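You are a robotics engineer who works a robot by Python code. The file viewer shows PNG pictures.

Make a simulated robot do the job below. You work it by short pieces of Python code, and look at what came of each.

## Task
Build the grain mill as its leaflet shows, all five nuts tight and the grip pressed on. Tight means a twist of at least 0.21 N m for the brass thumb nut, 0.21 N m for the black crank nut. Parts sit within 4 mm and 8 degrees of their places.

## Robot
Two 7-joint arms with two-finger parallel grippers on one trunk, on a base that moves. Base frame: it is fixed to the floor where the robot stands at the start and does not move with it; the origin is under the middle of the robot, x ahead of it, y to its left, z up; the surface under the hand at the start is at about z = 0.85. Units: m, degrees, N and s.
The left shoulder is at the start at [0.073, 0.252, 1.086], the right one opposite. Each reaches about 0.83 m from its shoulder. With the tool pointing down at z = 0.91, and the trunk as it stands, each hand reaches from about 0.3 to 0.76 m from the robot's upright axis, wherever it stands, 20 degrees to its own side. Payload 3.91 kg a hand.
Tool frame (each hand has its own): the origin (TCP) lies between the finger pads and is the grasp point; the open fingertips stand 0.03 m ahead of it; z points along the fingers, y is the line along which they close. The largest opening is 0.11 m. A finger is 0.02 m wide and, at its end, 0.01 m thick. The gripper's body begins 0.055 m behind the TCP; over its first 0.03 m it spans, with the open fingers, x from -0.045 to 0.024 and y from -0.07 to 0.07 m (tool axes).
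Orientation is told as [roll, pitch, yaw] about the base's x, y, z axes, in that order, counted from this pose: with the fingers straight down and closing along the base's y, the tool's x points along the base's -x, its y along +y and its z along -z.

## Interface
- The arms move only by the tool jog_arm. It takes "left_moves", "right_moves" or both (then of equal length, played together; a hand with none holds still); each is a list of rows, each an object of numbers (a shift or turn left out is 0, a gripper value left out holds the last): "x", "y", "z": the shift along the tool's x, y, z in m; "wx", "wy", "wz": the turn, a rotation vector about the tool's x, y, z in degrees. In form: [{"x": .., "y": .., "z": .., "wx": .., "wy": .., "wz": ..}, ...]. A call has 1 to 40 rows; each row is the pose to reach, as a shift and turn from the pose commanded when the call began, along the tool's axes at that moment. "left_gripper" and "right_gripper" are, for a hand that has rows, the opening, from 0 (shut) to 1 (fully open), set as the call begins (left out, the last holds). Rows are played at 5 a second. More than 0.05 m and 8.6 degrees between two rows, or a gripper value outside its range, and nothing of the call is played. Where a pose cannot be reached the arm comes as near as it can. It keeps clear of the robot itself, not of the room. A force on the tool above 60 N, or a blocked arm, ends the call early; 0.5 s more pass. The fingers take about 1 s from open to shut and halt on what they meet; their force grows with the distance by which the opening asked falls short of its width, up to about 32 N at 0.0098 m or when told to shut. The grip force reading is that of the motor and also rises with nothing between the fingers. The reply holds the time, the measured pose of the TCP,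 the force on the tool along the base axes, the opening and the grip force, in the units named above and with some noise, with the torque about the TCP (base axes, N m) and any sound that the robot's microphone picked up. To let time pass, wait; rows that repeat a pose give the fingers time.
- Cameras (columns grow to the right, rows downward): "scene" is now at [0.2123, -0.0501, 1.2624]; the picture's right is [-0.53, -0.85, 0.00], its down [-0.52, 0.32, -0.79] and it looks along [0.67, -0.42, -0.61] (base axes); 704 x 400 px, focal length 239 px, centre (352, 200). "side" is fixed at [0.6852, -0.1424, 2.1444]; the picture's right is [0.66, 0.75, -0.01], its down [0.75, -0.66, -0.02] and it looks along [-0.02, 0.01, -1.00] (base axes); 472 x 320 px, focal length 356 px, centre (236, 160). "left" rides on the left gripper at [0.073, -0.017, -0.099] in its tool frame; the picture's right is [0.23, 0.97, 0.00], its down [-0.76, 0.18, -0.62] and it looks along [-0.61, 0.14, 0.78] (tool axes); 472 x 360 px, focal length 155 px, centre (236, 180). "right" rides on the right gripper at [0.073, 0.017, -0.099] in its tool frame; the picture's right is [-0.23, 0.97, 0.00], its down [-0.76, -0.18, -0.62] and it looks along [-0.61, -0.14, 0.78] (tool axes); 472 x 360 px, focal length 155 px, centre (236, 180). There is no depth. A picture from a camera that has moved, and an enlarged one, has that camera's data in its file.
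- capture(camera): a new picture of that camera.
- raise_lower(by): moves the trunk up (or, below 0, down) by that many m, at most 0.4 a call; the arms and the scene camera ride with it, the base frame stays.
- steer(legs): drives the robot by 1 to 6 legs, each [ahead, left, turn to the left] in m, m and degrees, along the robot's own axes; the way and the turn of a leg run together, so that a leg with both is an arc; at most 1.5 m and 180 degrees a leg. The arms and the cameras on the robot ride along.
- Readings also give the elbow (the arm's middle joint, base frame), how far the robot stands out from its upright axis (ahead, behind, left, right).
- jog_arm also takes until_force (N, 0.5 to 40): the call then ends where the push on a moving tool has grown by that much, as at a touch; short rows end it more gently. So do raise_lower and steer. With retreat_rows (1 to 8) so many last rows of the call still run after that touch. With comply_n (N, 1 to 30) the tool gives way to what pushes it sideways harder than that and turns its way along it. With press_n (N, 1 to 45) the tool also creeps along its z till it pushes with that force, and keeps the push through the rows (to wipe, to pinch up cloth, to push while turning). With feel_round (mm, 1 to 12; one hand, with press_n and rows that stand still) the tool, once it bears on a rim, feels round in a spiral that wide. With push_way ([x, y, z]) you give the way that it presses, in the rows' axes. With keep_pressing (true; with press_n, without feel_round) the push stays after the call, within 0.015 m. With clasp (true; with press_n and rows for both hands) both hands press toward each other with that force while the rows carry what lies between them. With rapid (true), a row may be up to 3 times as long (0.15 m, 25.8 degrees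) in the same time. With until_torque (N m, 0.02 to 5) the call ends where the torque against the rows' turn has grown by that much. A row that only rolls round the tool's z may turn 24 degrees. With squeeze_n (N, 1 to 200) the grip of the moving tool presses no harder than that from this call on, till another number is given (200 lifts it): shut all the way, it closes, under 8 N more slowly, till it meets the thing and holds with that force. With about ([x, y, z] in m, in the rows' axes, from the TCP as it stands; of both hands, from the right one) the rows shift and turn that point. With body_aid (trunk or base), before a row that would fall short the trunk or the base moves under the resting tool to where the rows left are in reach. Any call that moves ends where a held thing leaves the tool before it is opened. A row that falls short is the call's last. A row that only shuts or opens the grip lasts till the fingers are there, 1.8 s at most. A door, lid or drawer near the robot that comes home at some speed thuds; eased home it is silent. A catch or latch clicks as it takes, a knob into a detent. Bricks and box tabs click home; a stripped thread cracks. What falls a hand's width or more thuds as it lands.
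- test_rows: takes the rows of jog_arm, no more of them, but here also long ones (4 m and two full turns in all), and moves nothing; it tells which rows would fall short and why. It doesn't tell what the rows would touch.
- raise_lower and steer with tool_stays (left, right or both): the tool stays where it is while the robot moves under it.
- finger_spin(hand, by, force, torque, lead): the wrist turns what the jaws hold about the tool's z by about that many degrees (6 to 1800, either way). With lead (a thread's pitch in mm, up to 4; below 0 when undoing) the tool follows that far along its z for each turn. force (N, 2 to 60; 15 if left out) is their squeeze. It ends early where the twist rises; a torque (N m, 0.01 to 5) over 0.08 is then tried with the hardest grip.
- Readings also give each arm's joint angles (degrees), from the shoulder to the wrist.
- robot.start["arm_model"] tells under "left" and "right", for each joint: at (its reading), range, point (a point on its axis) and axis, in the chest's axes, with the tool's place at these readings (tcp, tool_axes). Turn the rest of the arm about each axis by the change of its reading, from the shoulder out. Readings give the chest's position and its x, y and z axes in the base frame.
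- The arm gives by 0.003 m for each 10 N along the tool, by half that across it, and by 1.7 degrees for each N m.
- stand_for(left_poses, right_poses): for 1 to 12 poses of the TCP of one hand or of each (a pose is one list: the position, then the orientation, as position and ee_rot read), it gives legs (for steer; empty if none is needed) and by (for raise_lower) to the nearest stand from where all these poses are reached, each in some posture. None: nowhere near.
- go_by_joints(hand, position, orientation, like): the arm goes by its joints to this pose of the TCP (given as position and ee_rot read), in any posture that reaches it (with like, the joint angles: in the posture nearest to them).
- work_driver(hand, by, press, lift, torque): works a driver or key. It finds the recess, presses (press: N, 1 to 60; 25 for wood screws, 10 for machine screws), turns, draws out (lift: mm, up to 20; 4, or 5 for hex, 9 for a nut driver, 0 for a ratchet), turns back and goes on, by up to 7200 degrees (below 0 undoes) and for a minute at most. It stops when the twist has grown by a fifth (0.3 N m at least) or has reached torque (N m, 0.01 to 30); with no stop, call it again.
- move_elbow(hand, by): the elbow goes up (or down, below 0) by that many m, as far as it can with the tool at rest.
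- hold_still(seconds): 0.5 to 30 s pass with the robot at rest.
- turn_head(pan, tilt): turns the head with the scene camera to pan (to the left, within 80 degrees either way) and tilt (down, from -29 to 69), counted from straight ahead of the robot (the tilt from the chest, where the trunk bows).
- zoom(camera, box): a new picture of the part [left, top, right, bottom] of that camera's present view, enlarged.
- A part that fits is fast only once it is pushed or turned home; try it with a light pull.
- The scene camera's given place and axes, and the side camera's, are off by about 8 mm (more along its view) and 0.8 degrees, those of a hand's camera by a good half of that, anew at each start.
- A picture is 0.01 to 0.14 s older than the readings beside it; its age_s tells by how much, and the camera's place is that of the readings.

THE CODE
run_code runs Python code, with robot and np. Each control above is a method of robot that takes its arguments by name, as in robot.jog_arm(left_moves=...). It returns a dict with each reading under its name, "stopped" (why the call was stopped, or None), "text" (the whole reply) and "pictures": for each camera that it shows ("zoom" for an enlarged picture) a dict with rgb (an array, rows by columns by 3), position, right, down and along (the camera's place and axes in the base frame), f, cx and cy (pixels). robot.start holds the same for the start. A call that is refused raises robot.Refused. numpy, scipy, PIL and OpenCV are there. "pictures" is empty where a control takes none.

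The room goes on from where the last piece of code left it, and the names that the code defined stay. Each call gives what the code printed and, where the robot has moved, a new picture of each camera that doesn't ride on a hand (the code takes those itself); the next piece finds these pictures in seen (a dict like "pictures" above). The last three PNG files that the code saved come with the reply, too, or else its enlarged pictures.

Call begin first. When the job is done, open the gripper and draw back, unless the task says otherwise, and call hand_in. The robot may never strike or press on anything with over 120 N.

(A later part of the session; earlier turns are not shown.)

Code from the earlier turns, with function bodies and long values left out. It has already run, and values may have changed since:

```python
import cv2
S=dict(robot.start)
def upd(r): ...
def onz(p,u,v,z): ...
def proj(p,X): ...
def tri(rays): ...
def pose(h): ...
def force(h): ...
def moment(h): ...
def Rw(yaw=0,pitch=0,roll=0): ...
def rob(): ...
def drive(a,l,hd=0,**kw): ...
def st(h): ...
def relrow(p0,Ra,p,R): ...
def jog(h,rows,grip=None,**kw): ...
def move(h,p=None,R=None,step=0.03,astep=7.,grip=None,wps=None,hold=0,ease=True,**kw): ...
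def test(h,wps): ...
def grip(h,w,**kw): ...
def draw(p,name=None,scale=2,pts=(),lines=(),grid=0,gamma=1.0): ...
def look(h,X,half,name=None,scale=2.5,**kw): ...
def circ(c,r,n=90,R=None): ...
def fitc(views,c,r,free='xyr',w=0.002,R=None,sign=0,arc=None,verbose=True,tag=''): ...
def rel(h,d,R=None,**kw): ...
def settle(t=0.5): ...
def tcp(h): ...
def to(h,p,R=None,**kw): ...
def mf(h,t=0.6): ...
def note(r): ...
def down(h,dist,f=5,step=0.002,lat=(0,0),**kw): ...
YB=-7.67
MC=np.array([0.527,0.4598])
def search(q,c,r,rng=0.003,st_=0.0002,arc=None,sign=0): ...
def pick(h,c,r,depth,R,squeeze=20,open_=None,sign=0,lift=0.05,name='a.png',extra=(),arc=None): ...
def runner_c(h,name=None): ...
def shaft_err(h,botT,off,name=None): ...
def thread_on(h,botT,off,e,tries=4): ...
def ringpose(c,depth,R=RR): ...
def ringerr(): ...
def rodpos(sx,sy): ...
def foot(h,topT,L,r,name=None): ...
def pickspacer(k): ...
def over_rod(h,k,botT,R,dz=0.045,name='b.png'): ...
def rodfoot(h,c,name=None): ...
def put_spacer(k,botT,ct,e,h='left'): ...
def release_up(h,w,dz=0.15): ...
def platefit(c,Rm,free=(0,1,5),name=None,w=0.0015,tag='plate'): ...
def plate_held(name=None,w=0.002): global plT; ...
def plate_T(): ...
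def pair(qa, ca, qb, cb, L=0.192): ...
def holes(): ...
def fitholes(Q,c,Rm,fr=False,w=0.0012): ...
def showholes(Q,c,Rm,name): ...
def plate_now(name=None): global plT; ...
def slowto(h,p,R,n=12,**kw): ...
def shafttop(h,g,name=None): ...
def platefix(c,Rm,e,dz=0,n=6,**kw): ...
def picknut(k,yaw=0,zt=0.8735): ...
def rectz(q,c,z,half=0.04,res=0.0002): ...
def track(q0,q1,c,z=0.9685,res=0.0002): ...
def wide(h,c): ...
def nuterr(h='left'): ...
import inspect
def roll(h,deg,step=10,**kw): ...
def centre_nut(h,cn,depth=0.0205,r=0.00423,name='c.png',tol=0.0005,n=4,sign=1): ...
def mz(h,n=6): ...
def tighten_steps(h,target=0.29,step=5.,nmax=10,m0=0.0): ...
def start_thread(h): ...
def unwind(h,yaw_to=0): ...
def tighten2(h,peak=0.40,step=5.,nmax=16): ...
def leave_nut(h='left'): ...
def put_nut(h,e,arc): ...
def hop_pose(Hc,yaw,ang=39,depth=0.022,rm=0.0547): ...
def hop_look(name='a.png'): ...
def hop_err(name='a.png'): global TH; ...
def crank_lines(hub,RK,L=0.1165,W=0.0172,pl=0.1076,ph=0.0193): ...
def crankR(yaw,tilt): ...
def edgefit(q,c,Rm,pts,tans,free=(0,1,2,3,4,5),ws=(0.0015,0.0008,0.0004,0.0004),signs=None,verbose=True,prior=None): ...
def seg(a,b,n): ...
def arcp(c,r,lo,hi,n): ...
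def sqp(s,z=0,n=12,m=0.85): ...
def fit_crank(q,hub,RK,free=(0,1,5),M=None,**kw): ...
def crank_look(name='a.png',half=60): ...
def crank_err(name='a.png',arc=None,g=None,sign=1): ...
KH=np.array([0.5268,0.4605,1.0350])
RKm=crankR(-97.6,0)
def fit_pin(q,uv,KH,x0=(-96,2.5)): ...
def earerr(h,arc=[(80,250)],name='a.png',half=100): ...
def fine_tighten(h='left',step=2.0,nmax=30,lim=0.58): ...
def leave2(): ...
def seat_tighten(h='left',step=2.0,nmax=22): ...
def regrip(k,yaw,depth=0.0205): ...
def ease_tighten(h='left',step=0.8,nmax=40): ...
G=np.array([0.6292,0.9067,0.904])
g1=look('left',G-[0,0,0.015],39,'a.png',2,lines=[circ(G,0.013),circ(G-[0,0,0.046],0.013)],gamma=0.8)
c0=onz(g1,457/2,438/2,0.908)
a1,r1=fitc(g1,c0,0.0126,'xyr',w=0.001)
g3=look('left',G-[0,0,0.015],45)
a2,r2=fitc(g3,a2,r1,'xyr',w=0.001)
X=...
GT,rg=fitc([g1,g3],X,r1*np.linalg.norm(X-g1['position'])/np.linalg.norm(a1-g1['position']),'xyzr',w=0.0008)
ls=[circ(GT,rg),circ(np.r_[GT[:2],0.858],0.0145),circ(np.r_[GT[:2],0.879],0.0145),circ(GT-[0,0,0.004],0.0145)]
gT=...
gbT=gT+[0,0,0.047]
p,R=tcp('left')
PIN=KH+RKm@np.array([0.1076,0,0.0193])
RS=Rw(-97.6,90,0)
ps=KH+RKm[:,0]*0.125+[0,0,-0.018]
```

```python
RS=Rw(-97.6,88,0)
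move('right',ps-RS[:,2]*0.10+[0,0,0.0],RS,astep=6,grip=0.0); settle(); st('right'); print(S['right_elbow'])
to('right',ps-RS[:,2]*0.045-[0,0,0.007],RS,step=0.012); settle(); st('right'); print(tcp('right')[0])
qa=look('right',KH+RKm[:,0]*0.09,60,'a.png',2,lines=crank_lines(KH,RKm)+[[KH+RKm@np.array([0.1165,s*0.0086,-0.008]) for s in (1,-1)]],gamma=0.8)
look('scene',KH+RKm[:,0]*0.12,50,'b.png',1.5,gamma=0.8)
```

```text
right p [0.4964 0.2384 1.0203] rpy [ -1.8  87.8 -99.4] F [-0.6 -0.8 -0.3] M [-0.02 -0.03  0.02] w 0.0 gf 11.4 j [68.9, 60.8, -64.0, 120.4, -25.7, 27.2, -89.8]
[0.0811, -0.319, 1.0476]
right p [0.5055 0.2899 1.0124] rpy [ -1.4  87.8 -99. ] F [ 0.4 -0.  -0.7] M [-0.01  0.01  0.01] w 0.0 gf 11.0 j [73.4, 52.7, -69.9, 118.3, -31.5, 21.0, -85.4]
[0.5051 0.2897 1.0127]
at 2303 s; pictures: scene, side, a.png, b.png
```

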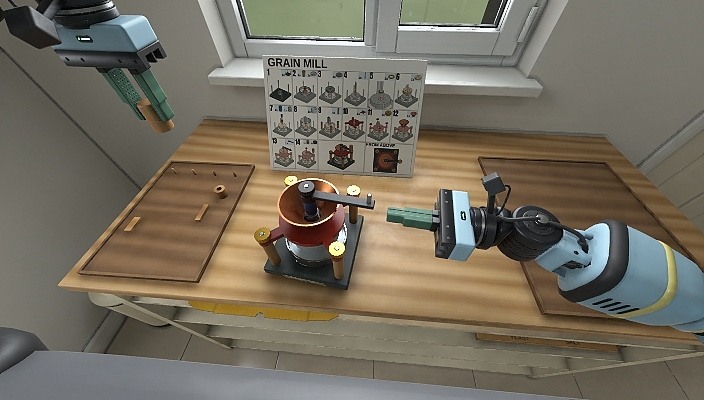

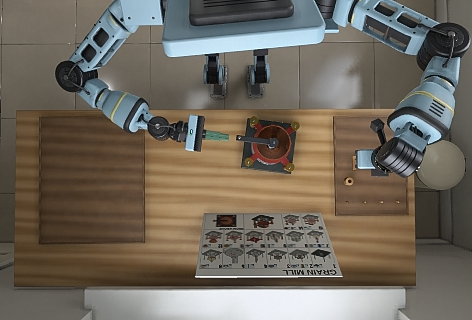

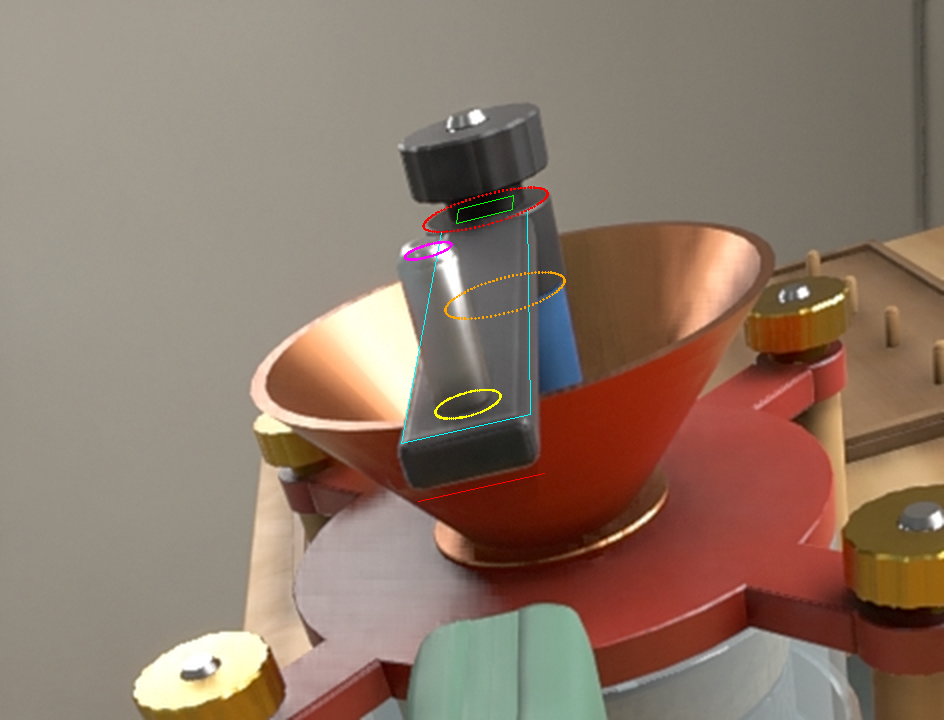

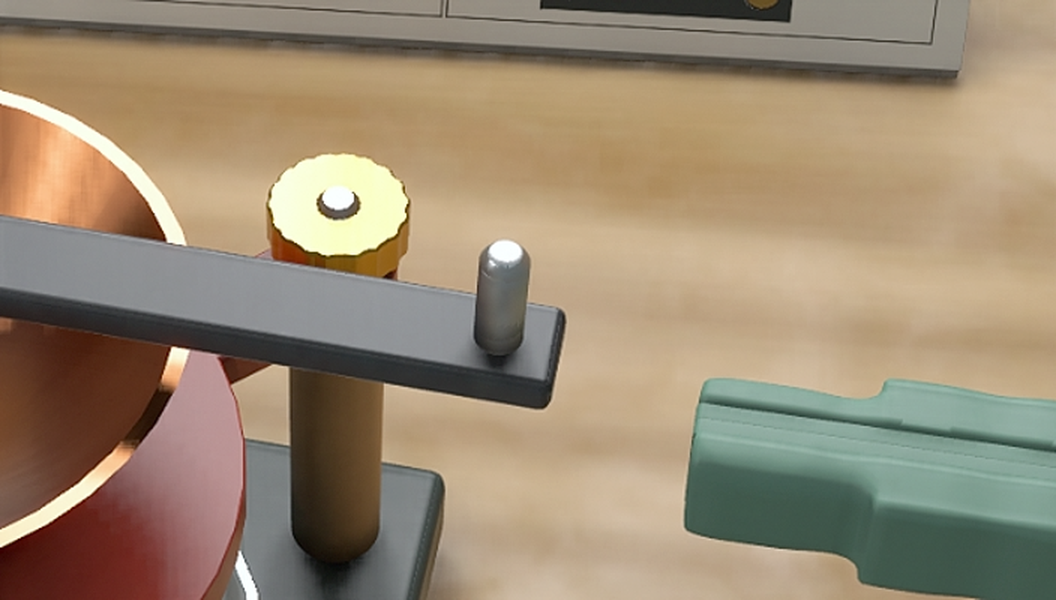

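```python
p0,Ra=pose('right'); e=ps-[0,0,0.006]-tcp('right')[0]
r=jog('right',[relrow(p0,Ra,p0+e*(i+1)/12,RS) for i in range(12)],until_force=3); settle(); print(tcp('right')[0],mf('right',1))
F0r=mf('right',1)
p0,Ra=pose('right'); r=jog('right',[relrow(p0,Ra,p0+np.array([0,0,0.010])*(i+1)/20,RS) for i in range(20)],until_force=1.8); print(tcp('right')[0],mf('right',1))
qa=look('right',KH+RKm[:,0]*0.09,60,'a.png',2,lines=crank_lines(KH,RKm),gamma=0.8)
look('scene',KH+RKm[:,0]*0.11,40,'b.png',1.5,gamma=0.8)
```

```text
[0.5109 0.3369 1.0104] [-0.0439  0.1873  0.02  ]
[0.5098 0.3371 1.021 ] [-0.1698  0.3163 -1.35  ]
at 2314 s; pictures: scene, side, a.png, b.png
```

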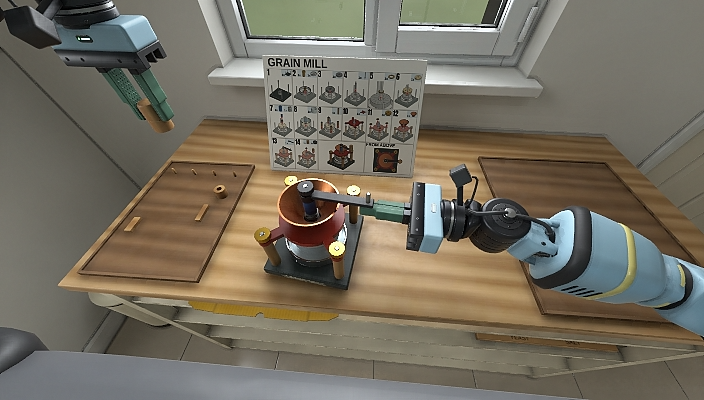

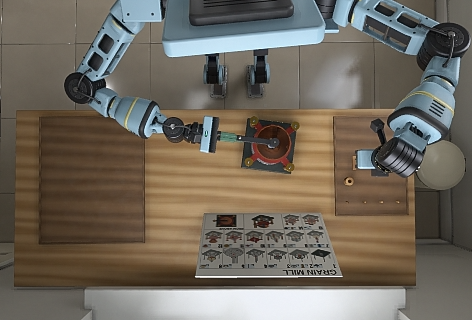

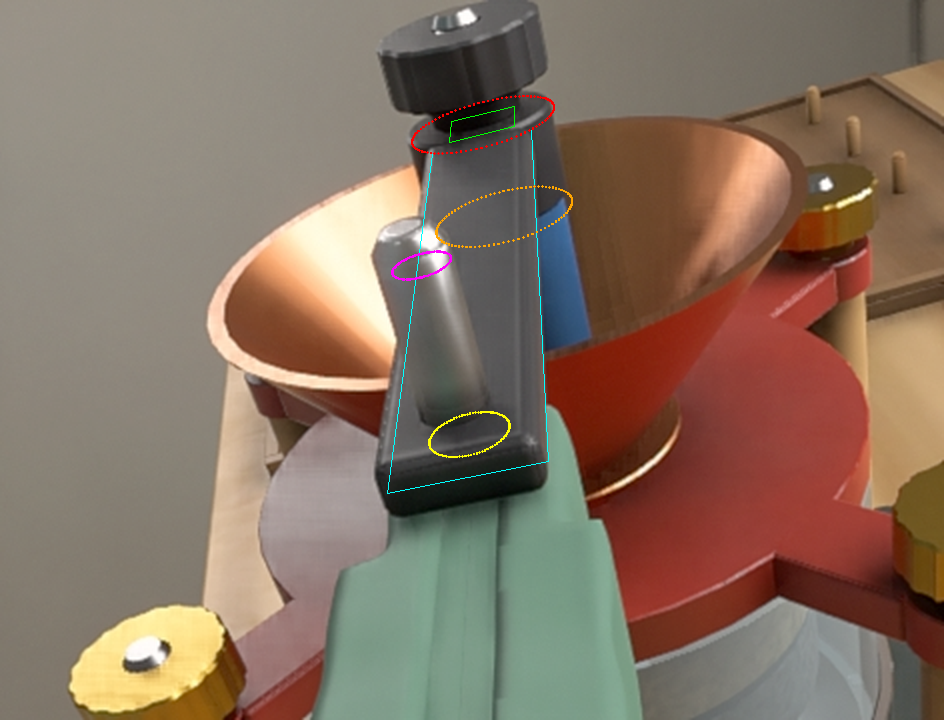

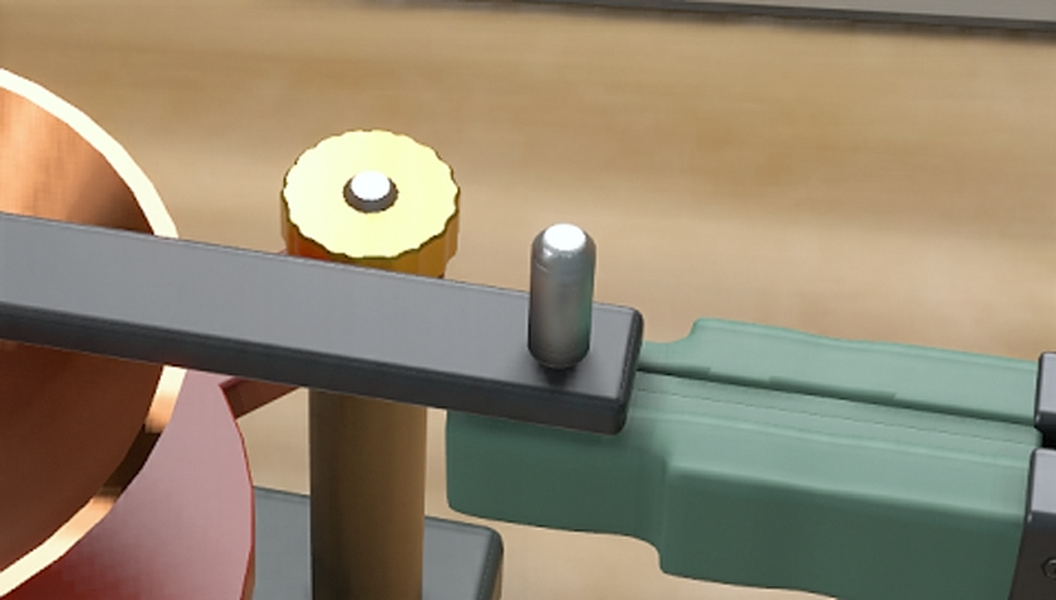

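```python
rel('right',[0,0,-0.0025],RS); settle(); print(tcp('right')[0],mf('right',1))
move('left',[0.53,0.56,1.17],Rw(YB)); move('left',[PIN[0],PIN[1],1.16],Rw(YB),step=0.02)
to('left',PIN+[0,0,0.036]-Rw(YB)@gbT,Rw(YB),step=0.01); settle(); st('left'); st('right')
q=look('left',PIN,39); pt=search(q,PIN,0.0024,0.004,sign=-1); pt,rp_=fitc(q,pt,0.0024,'xyr',w=0.0005,sign=-1)
p,R=q['tcp']; e=pt-(p+R@gbT); print(e*1000)
draw(q,'a.png',2,lines=[circ(pt,rp_),circ(pt-[0,0,0.0193],0.0043),circ(p+R@gbT,0.0147)],gamma=0.8)
look('right',PIN+[0,0,0.01],60,'b.png',2,lines=crank_lines(KH,RKm),gamma=0.8)
```

```text
[0.5111 0.3374 1.018 ] [0.1698 0.3074 0.03  ]
left p [0.5136 0.3561 1.1398] rpy [ 0.3  0.1 -7.5] F [-0.6 -0.5  0.7] M [ 0.01 -0.01  0.05] w 0.0284 gf 32.2 j [143.0, 14.1, -98.2, 94.4, 118.5, -87.8, 69.9]
right p [0.5116 0.3391 1.0178] rpy [ -1.5  87.9 -99.1] F [-0.5 -0.7 -0.6] M [ 0.03  0.01 -0.01] w 0.0 gf 10.9 j [80.1, 45.9, -76.4, 116.9, -35.2, 14.4, -80.3]
 c [0.5096 0.3539 1.0543] d 4.71 n 67 in 1.00 med 0.05
[ -2.1847  -2.0601 -35.5348]
at 2323 s; pictures: scene, side, a.png, b.png
```

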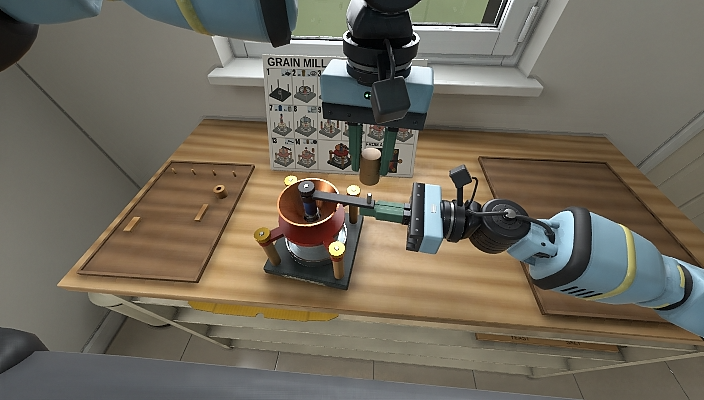

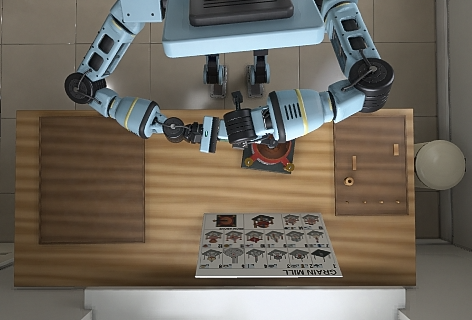

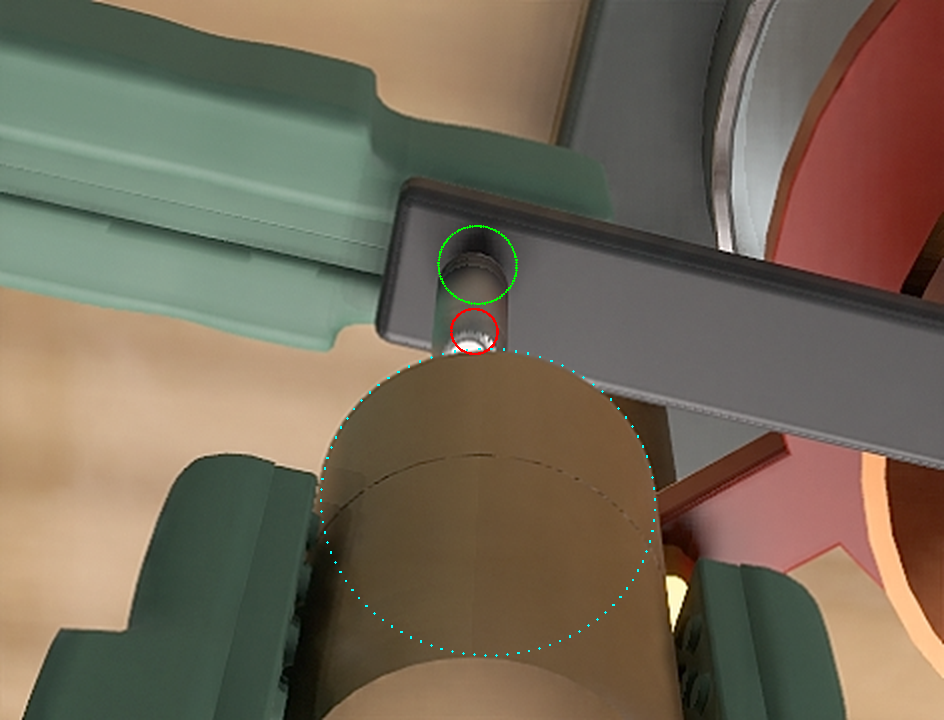

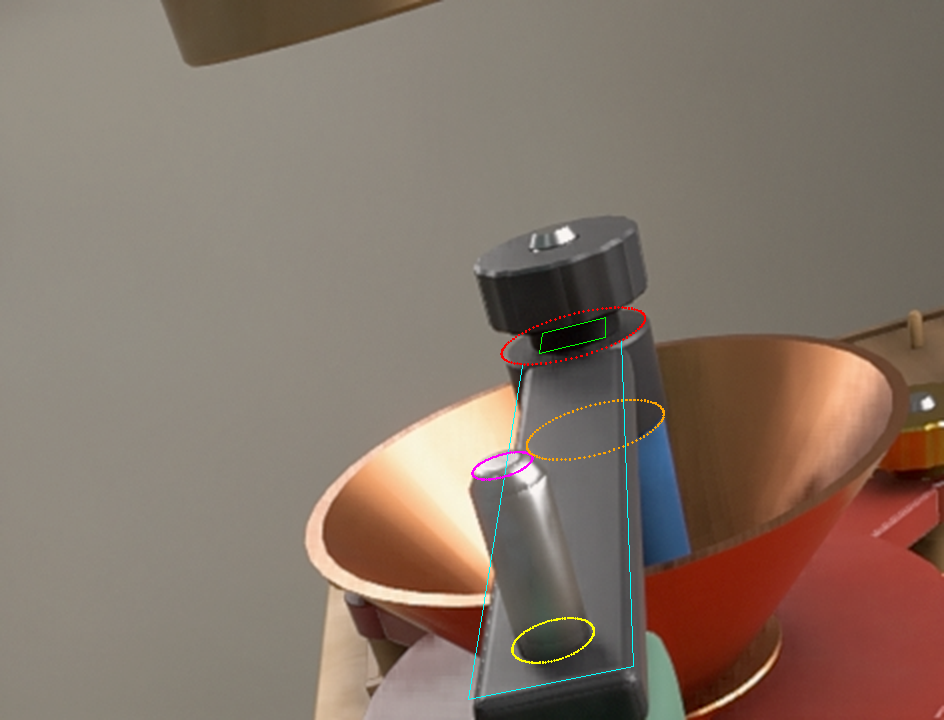

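```python
def sil(q,c,r,zs,w=0.002):
    im=cv2.GaussianBlur(np.sqrt(q['rgb'].astype(np.float32)/255),(0,0),0.9)
    v=np.r_[(np.array(c)-q['position'])[:2],0]; v/=np.linalg.norm(v); n=np.array([-v[1],v[0],0])
    s=np.arange(-r-w-0.0005,r+w+0.0005,0.00004); prof=np.zeros(len(s))
    for z in zs:
        uv=(proj(q,np.r_[c[:2],z]+s[:,None]*n)-0.5).astype(np.float32)
        val=cv2.remap(im,uv[None,:,0],uv[None,:,1],cv2.INTER_LINEAR,borderMode=cv2.BORDER_REPLICATE)[0]
        prof+=np.sqrt(np.linalg.norm(np.gradient(val,axis=0),axis=1))
    best=max(((np.interp(o-rr,s,prof)*np.interp(o+rr,s,prof),o,rr) for o in np.arange(-w,w,0.00004) for rr in r+np.arange(-0.0004,0.00041,0.00005)))
    return n,best[1],best[2]
def grip_err(pz=(1.040,1.050),names=('a.png','b.png')):
    p,R=tcp('left'); gb=p+R@gbT; A=[];b=[]
    for cam,half,nm in (('right',50,names[0]),('scene',22,names[1])):
        q=look(cam,PIN+[0,0,0.003],half)
        if cam=='scene':
            # the head camera's own offset: centre both searches on the pin as seen
            n,o,_=sil(q,PIN,0.0043,np.linspace(*pz,8),w=0.006); sh=n*o
        else: sh=np.zeros(3)
        n,o1,r1=sil(q,PIN+sh,0.0043,np.linspace(*pz,8),w=0.002); zs=np.linspace(gb[2]+0.002,gb[2]+0.012,8)
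        n2,o2,r2=sil(q,gb+sh,0.0148,zs,w=0.003)
        cp=PIN+sh+n*o1; cg=gb+sh+n2*o2; d=n@(cp-cg); A.append(n[:2]); b.append(d)
        print('  ',cam,'n',n.round(2),'pin r %.2f grip r %.2f'%(r1*1000,r2*1000),'pin-grip %.2f'%(d*1000))
        if nm: draw(q,nm,1.5,lines=[[np.r_[(cp+s*r1*n)[:2],z] for z in pz] for s in(1,-1)]+[[np.r_[(cg+s*r2*n2)[:2],z] for z in (zs[0],zs[-1])] for s in(1,-1)],gamma=0.8)
    e=np.linalg.solve(A,b); print('   err',(e*1000).round(2),'bottom z',gb[2].round(4)); return np.r_[e,PIN[2]-gb[2]]
to('left',PIN+[0,0,0.007]-Rw(YB)@gbT,Rw(YB),step=0.008); settle()
e=grip_err(pz=(1.039,1.046))
```

```text
right n [-1.   -0.04  0.  ] pin r 4.00 grip r 15.10 pin-grip -0.01
   scene n [-0.02  1.    0.  ] pin r 4.70 grip r 14.80 pin-grip -0.52
   err [ 0.03 -0.52] bottom z 1.061
at 2325 s; pictures: scene, side, a.png, b.png
```

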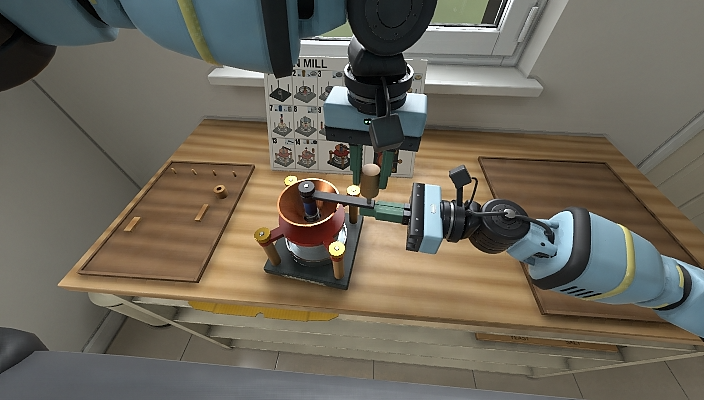

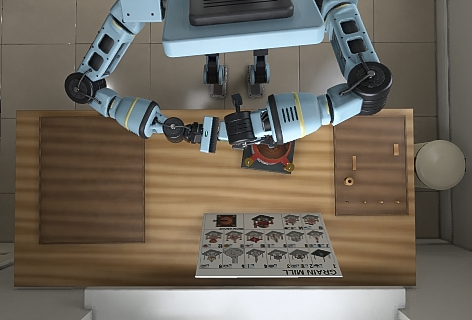

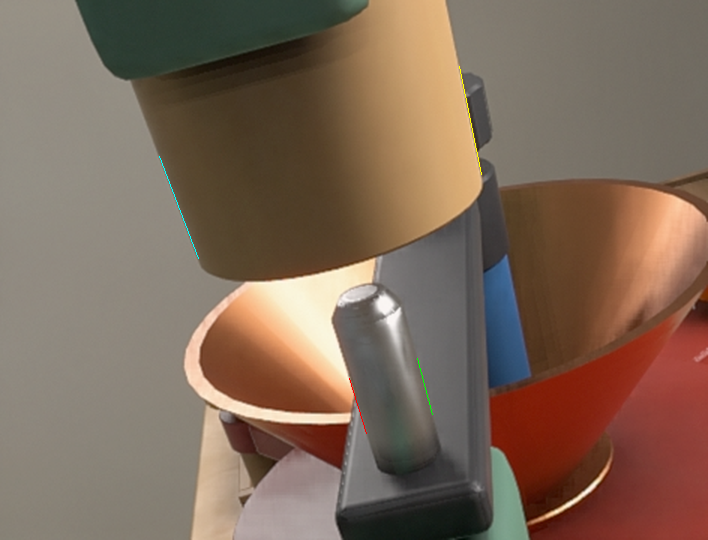

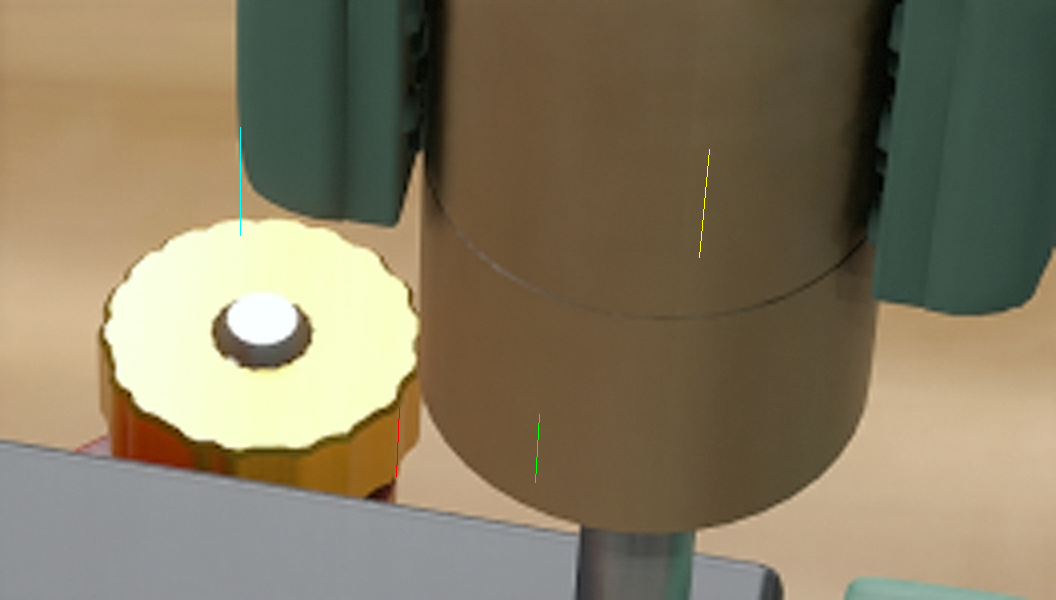

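```python
def both():
    upd(robot.hold_still(seconds=1.0)); Fl=mf('left',0.5); Fr=mf('right',0.5); pl,R=tcp('left'); pr_=tcp('right')[0]
    print('   left F',Fl.round(1),'M',moment('left').round(2),'bottom z',(pl+R@gbT)[2].round(4),'| right F',Fr.round(1),'z',pr_[2].round(4),'| gap~',round(((pl+R@gbT)[2]-pr_[2]-0.017)*1000,1)); return Fl,Fr
r,p,F=down('left',0.024,4,step=0.001); both()
look('right',PIN+[0,0,-0.005],50,'a.png',1.5,gamma=0.8)
look('scene',PIN+[0,-0.01,-0.01],35,'b.png',1.5,gamma=0.8)
```

```text
down: stopped False tcp [0.514  0.3535 1.087 ] F [ 0.3  0.  -0.1] M [ 0.01 -0.03  0.01]
   left F [-0.1  0.6 -0.4] M [ 0.01 -0.   -0.02] bottom z 1.0375 | right F [ 0.1  0.  -0.1] z 1.0179 | gap~ 2.6
at 2333 s; pictures: scene, side, a.png, b.png
```

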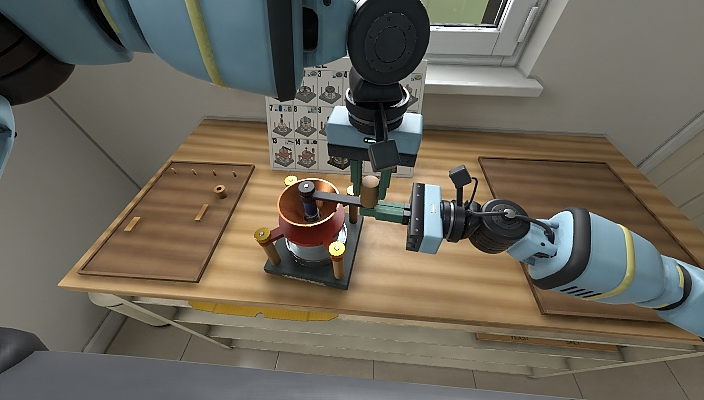

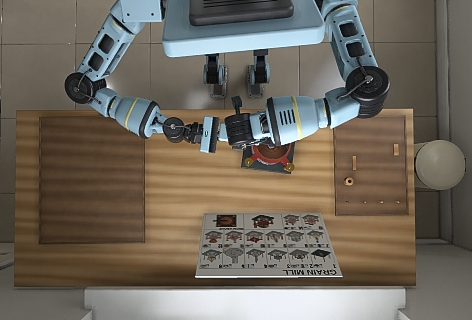

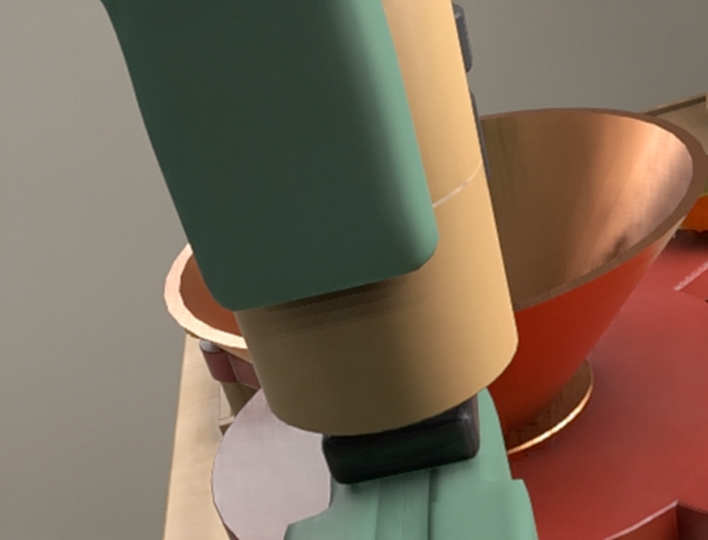

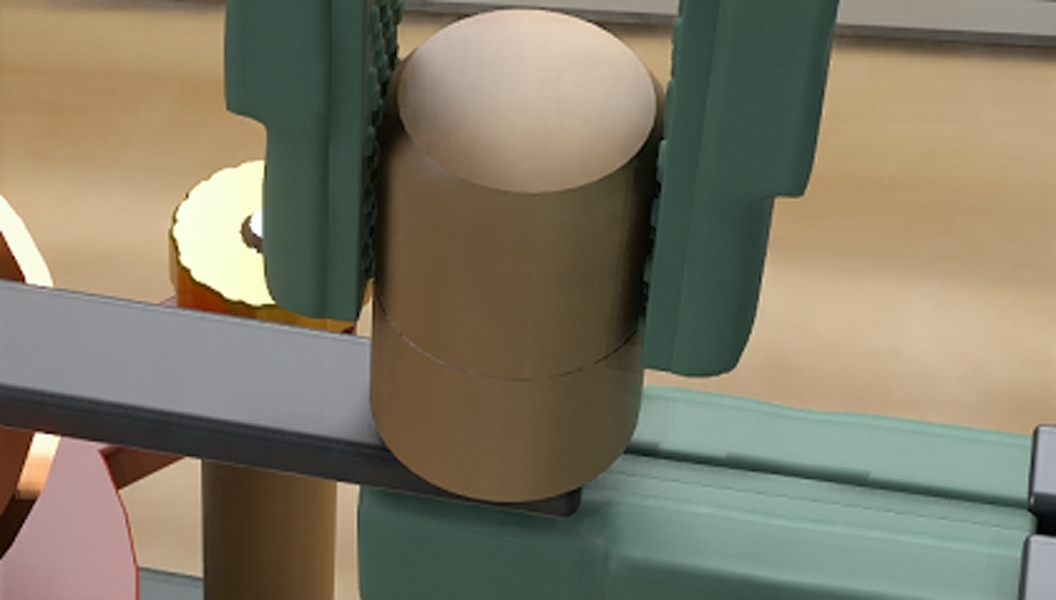

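```python
def squeeze2(dl,dr,n=4):
    pl,Rl=pose('left'); pr_,Rr=pose('right')
    L=[relrow(pl,Rl,pl+np.array([0,0,-dl])*(i+1)/n,Rl) for i in range(n)]; Rr_=[relrow(pr_,Rr,pr_+np.array([0,0,dr])*(i+1)/n,Rr) for i in range(n)]
    r=upd(robot.jog_arm(left_moves=L,right_moves=Rr_)); note(r); return r
for i in range(8):
    Fz=force('left')[2]
    r=squeeze2(0.001,0.0005 if Fz>2 else 0.0); Fl,Fr=both()
    if Fl[2]>12 or 'click' in r['text']: break
look('right',PIN+[0,0,-0.01],35,'a.png',1.5,gamma=0.8)
look('scene',PIN+[0,-0.01,-0.01],35,'b.png',1.5,gamma=0.8)
```

```text
left F [-0.2 -0.7 -0.4] M [-0.01  0.    0.02] bottom z 1.0366 | right F [-0.3 -0.2 -0.1] z 1.0179 | gap~ 1.7
   left F [ 0.1 -0.1  0.1] M [-0.02 -0.01 -0.02] bottom z 1.0362 | right F [ 0.3 -0.5 -0.4] z 1.0179 | gap~ 1.3
   left F [-0.1 -0.8 -0.4] M [ 0.01 -0.01  0.  ] bottom z 1.0359 | right F [-0.3  0.2 -0.1] z 1.0179 | gap~ 0.9
  >> heard: snap
   left F [ 0.2 -0.8  2.5] M [ 0.12 -0.03 -0.03] bottom z 1.0356 | right F [-0.1  0.3  0.2] z 1.018 | gap~ 0.6
   left F [-0.3  0.   5.5] M [ 0.11 -0.   -0.01] bottom z 1.0358 | right F [ 0.4  0.1 -4.2] z 1.0191 | gap~ -0.3
   left F [-0.4 -0.5  7.1] M [0.25 0.   0.  ] bottom z 1.0354 | right F [ 0.2  0.2 -3.3] z 1.0182 | gap~ 0.2
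   left F [-1.   1.4 10.1] M [0.08 0.06 0.02] bottom z 1.0344 | right F [ 0.9 -2.1 -9.1] z 1.0192 | gap~ -1.8
   left F [-0.5 -1.4 13.7] M [0.23 0.03 0.04] bottom z 1.0342 | right F [-0.5  0.4 -8.7] z 1.0188 | gap~ -1.6
at 2357 s; pictures: scene, side, a.png, b.png
```

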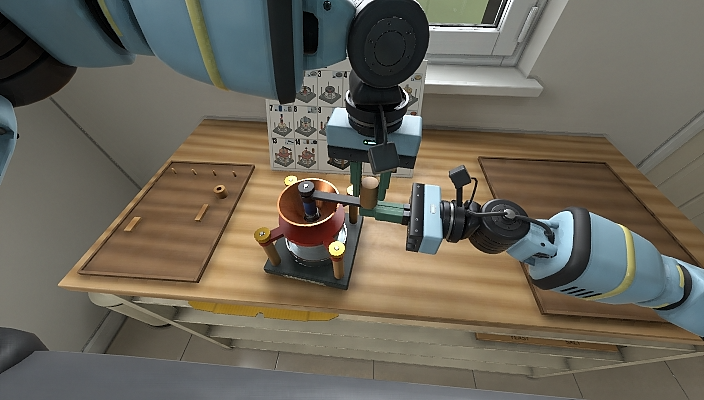

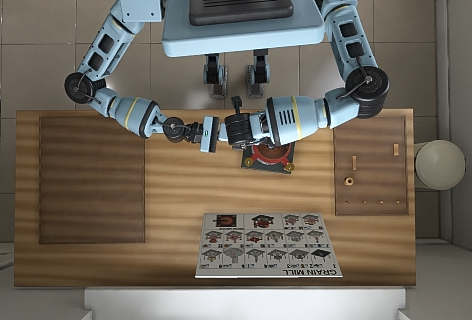

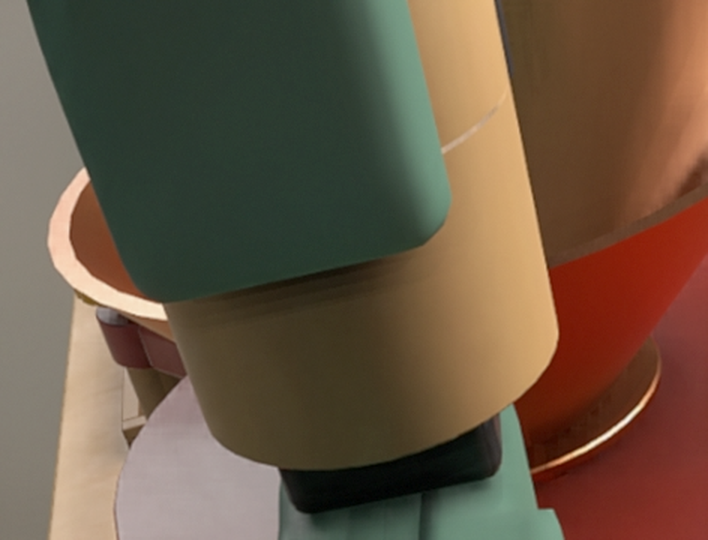

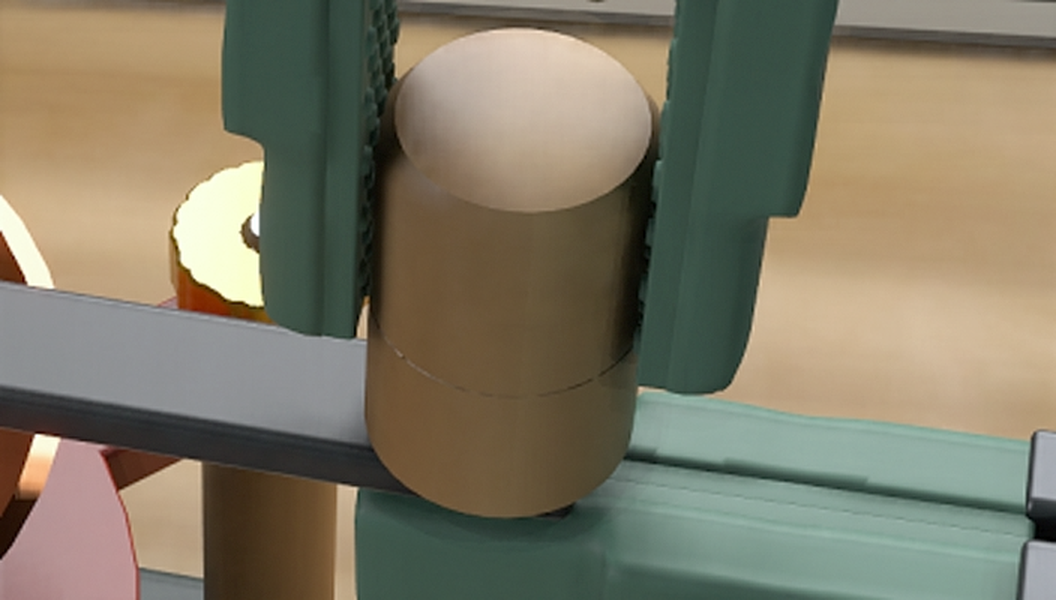

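```python
r=squeeze2(-0.003,-0.0012,n=6); Fl,Fr=both()
if Fl[2]>2.5: r=squeeze2(-0.001,-0.0005); Fl,Fr=both()
rel('right',[0,0,-0.006],RS); settle(); both()
qa=look('right',PIN+[0,0,-0.015],35,'a.png',1.5,gamma=0.8)
p0,Ra=pose('left'); r=jog('left',[relrow(p0,Ra,p0+np.array([0,0,0.004])*(i+1)/8,Ra) for i in range(8)],until_force=3); both()
qb=look('right',PIN+[0,0,-0.015],35,'b.png',1.5,gamma=0.8)
```

```text
left F [-2.1 -0.9  6.8] M [ 0.15  0.01 -0.01] bottom z 1.0346 | right F [ 1.5  0.2 -4. ] z 1.0187 | gap~ -1.1
   left F [ 0.  -0.7  3.2] M [ 0.1  -0.01  0.06] bottom z 1.0345 | right F [-0.6  0.1 -1.4] z 1.0187 | gap~ -1.2
   left F [-0.3 -0.8  2.5] M [0.15 0.03 0.04] bottom z 1.0344 | right F [0.3 0.3 0.3] z 1.0118 | gap~ 5.5
  >> stopped in row 6 (left hand): force
   left F [-0.2 -0.3 -0.3] M [-0.05 -0.04 -0.03] bottom z 1.0353 | right F [0.2 0.1 0.4] z 1.012 | gap~ 6.3
at 2370 s; pictures: scene, side, a.png, b.png
```

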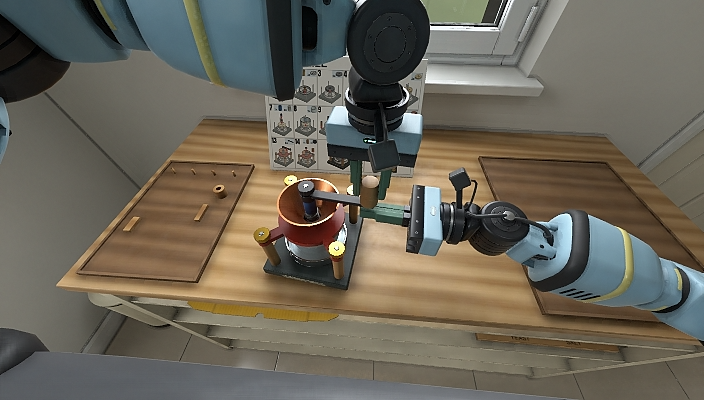

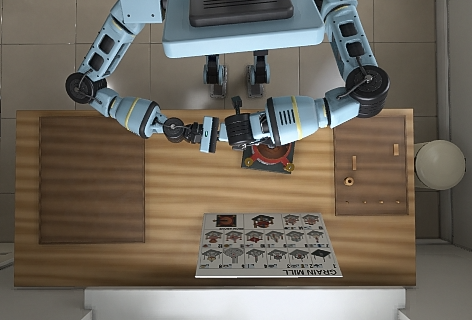

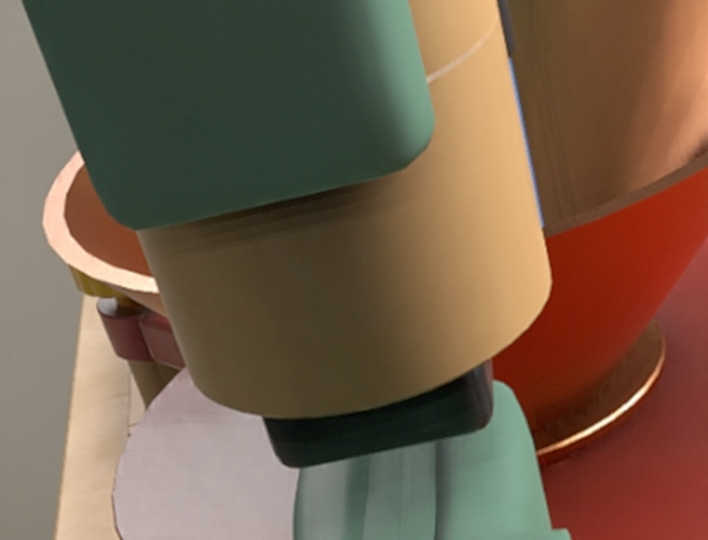

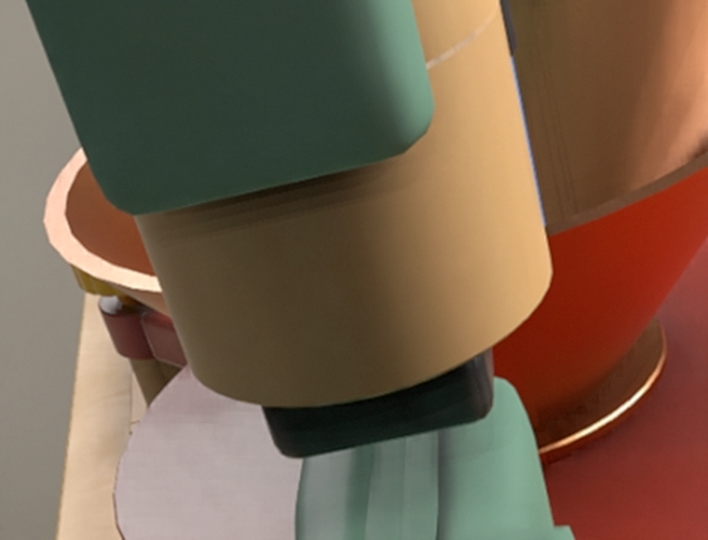

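```python
p0,Ra=pose('left'); r=jog('left',[relrow(p0,Ra,p0+np.array([0,0,0.0035])*(i+1)/8,Ra) for i in range(8)],until_force=3); both()
qb=look('right',PIN+[0,0,-0.015],35,'b.png',1.5,gamma=0.8)
look('scene',KH+RKm[:,0]*0.05,50,'c.png',1.5,gamma=0.8)
```

```text
>> stopped in row 6 (left hand): force
   left F [ 0.  -0.2 -0.6] M [-0.08  0.01  0.01] bottom z 1.0355 | right F [0.2 0.1 0.5] z 1.012 | gap~ 6.5
at 2374 s; pictures: scene, side, b.png, c.png
```

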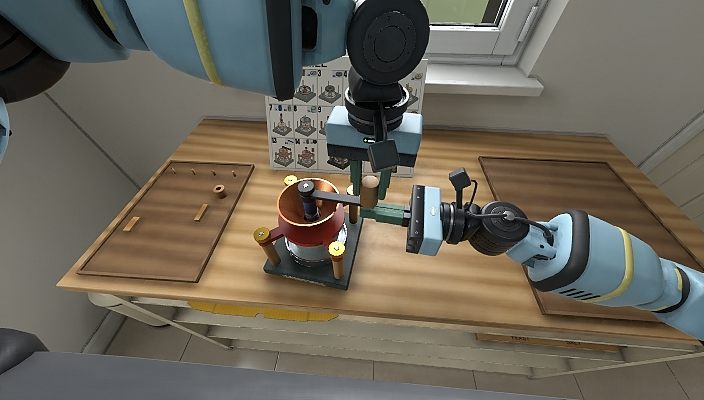

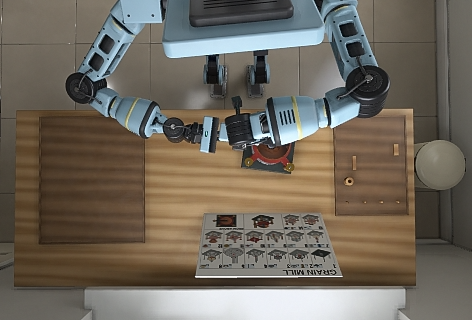

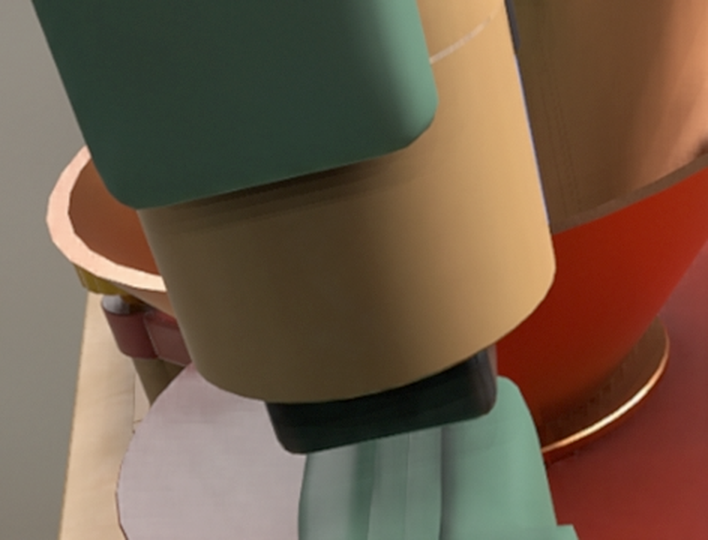

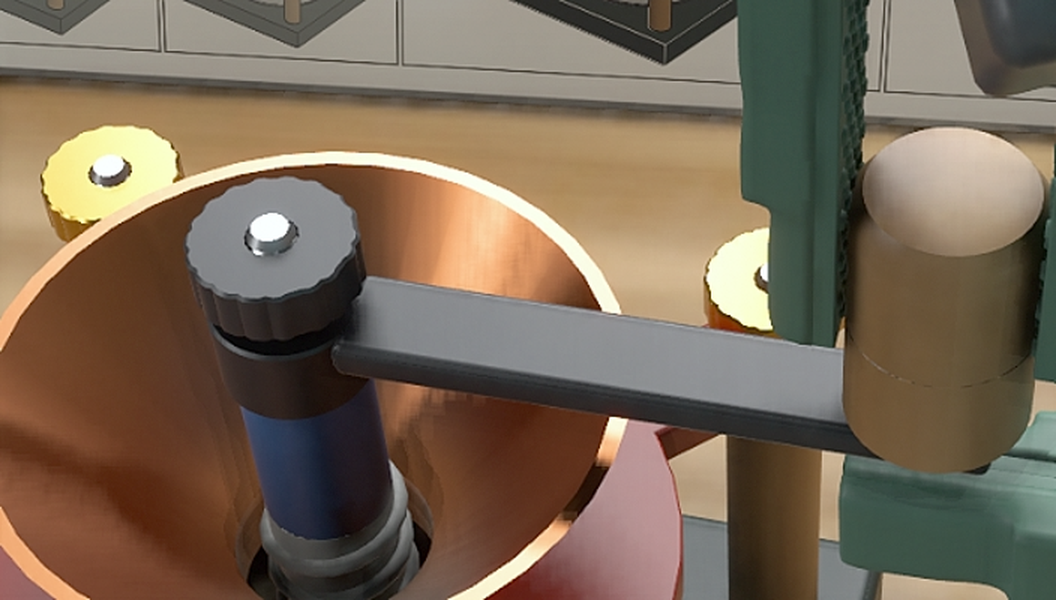

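```python
upd()
print(st('left')); print(st('right'))
import inspect
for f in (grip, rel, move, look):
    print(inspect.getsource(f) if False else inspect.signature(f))
```

```text
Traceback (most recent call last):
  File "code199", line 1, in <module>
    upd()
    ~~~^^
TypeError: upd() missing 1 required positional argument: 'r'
at 2374 s; pictures: none, as the robot has not moved
```

```python
print(st('left')); print(st('right'))
print(pose('left')); print(pose('right'))
```

```text
left p [0.5127 0.353  1.0844] rpy [-0.4 -0.1 -7.6] F [-1.3 -0.3 -0.4] M [-0.08  0.01  0.01] w 0.0284 gf 32.2 j [139.5, 14.3, -102.1, 98.3, 114.5, -81.4, 71.9]
None
right p [0.5104 0.3369 1.0123] rpy [ -1.4  87.9 -99.3] F [ 0.3 -0.3  0.4] M [0.02 0.01 0.03] w 0.0 gf 11.6 j [79.1, 45.8, -75.9, 116.6, -35.5, 14.7, -80.8]
None
(array([0.5127, 0.353 , 1.0844]), array([[-0.9912,  0.1323,  0.0008],
       [ 0.1323,  0.9912, -0.0072],
       [-0.0017, -0.007 , -1.    ]]))
(array([0.5104, 0.3369, 1.0123]), array([[ 0.0059,  0.9905,  0.1373],
       [ 0.0362, -0.1375,  0.9898],
       [ 0.9993, -0.0009, -0.0366]]))
at 2374 s; pictures: none, as the robot has not moved
```

```python
grip('left',0.046)
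st('left')
rel('left',[0,0,0.09],step=0.012)
st('left')
p,R=pose('right')
rel('right',-R[:,2]*0.09+np.array([0,0,-0.003]),step=0.015)
st('right')
look('scene',[*MC,1.0],110,'a.png',2.0)
```

```text
left p [0.5128 0.3531 1.0844] rpy [-0.4 -0.1 -7.6] F [-1.2  0.   0. ] M [-0.01 -0.02 -0.02] w 0.0464 gf 0.0 j [139.5, 14.3, -102.0, 98.3, 114.5, -81.4, 71.9]
left p [0.5119 0.3545 1.1753] rpy [-0.4 -0.1 -7.6] F [-0.   0.4 -0.7] M [-0.02  0.02  0.01] w 0.0464 gf 0.1 j [146.2, 13.7, -96.5, 90.9, 121.7, -91.0, 68.0]
right p [0.4982 0.2461 1.0117] rpy [ -1.8  87.8 -99.4] F [-0.6 -0.9 -0.3] M [-0.02 -0.01  0.02] w 0.0 gf 10.6 j [67.5, 59.0, -62.8, 119.9, -29.0, 26.8, -87.6]
at 2379 s; pictures: scene, side, a.png
```

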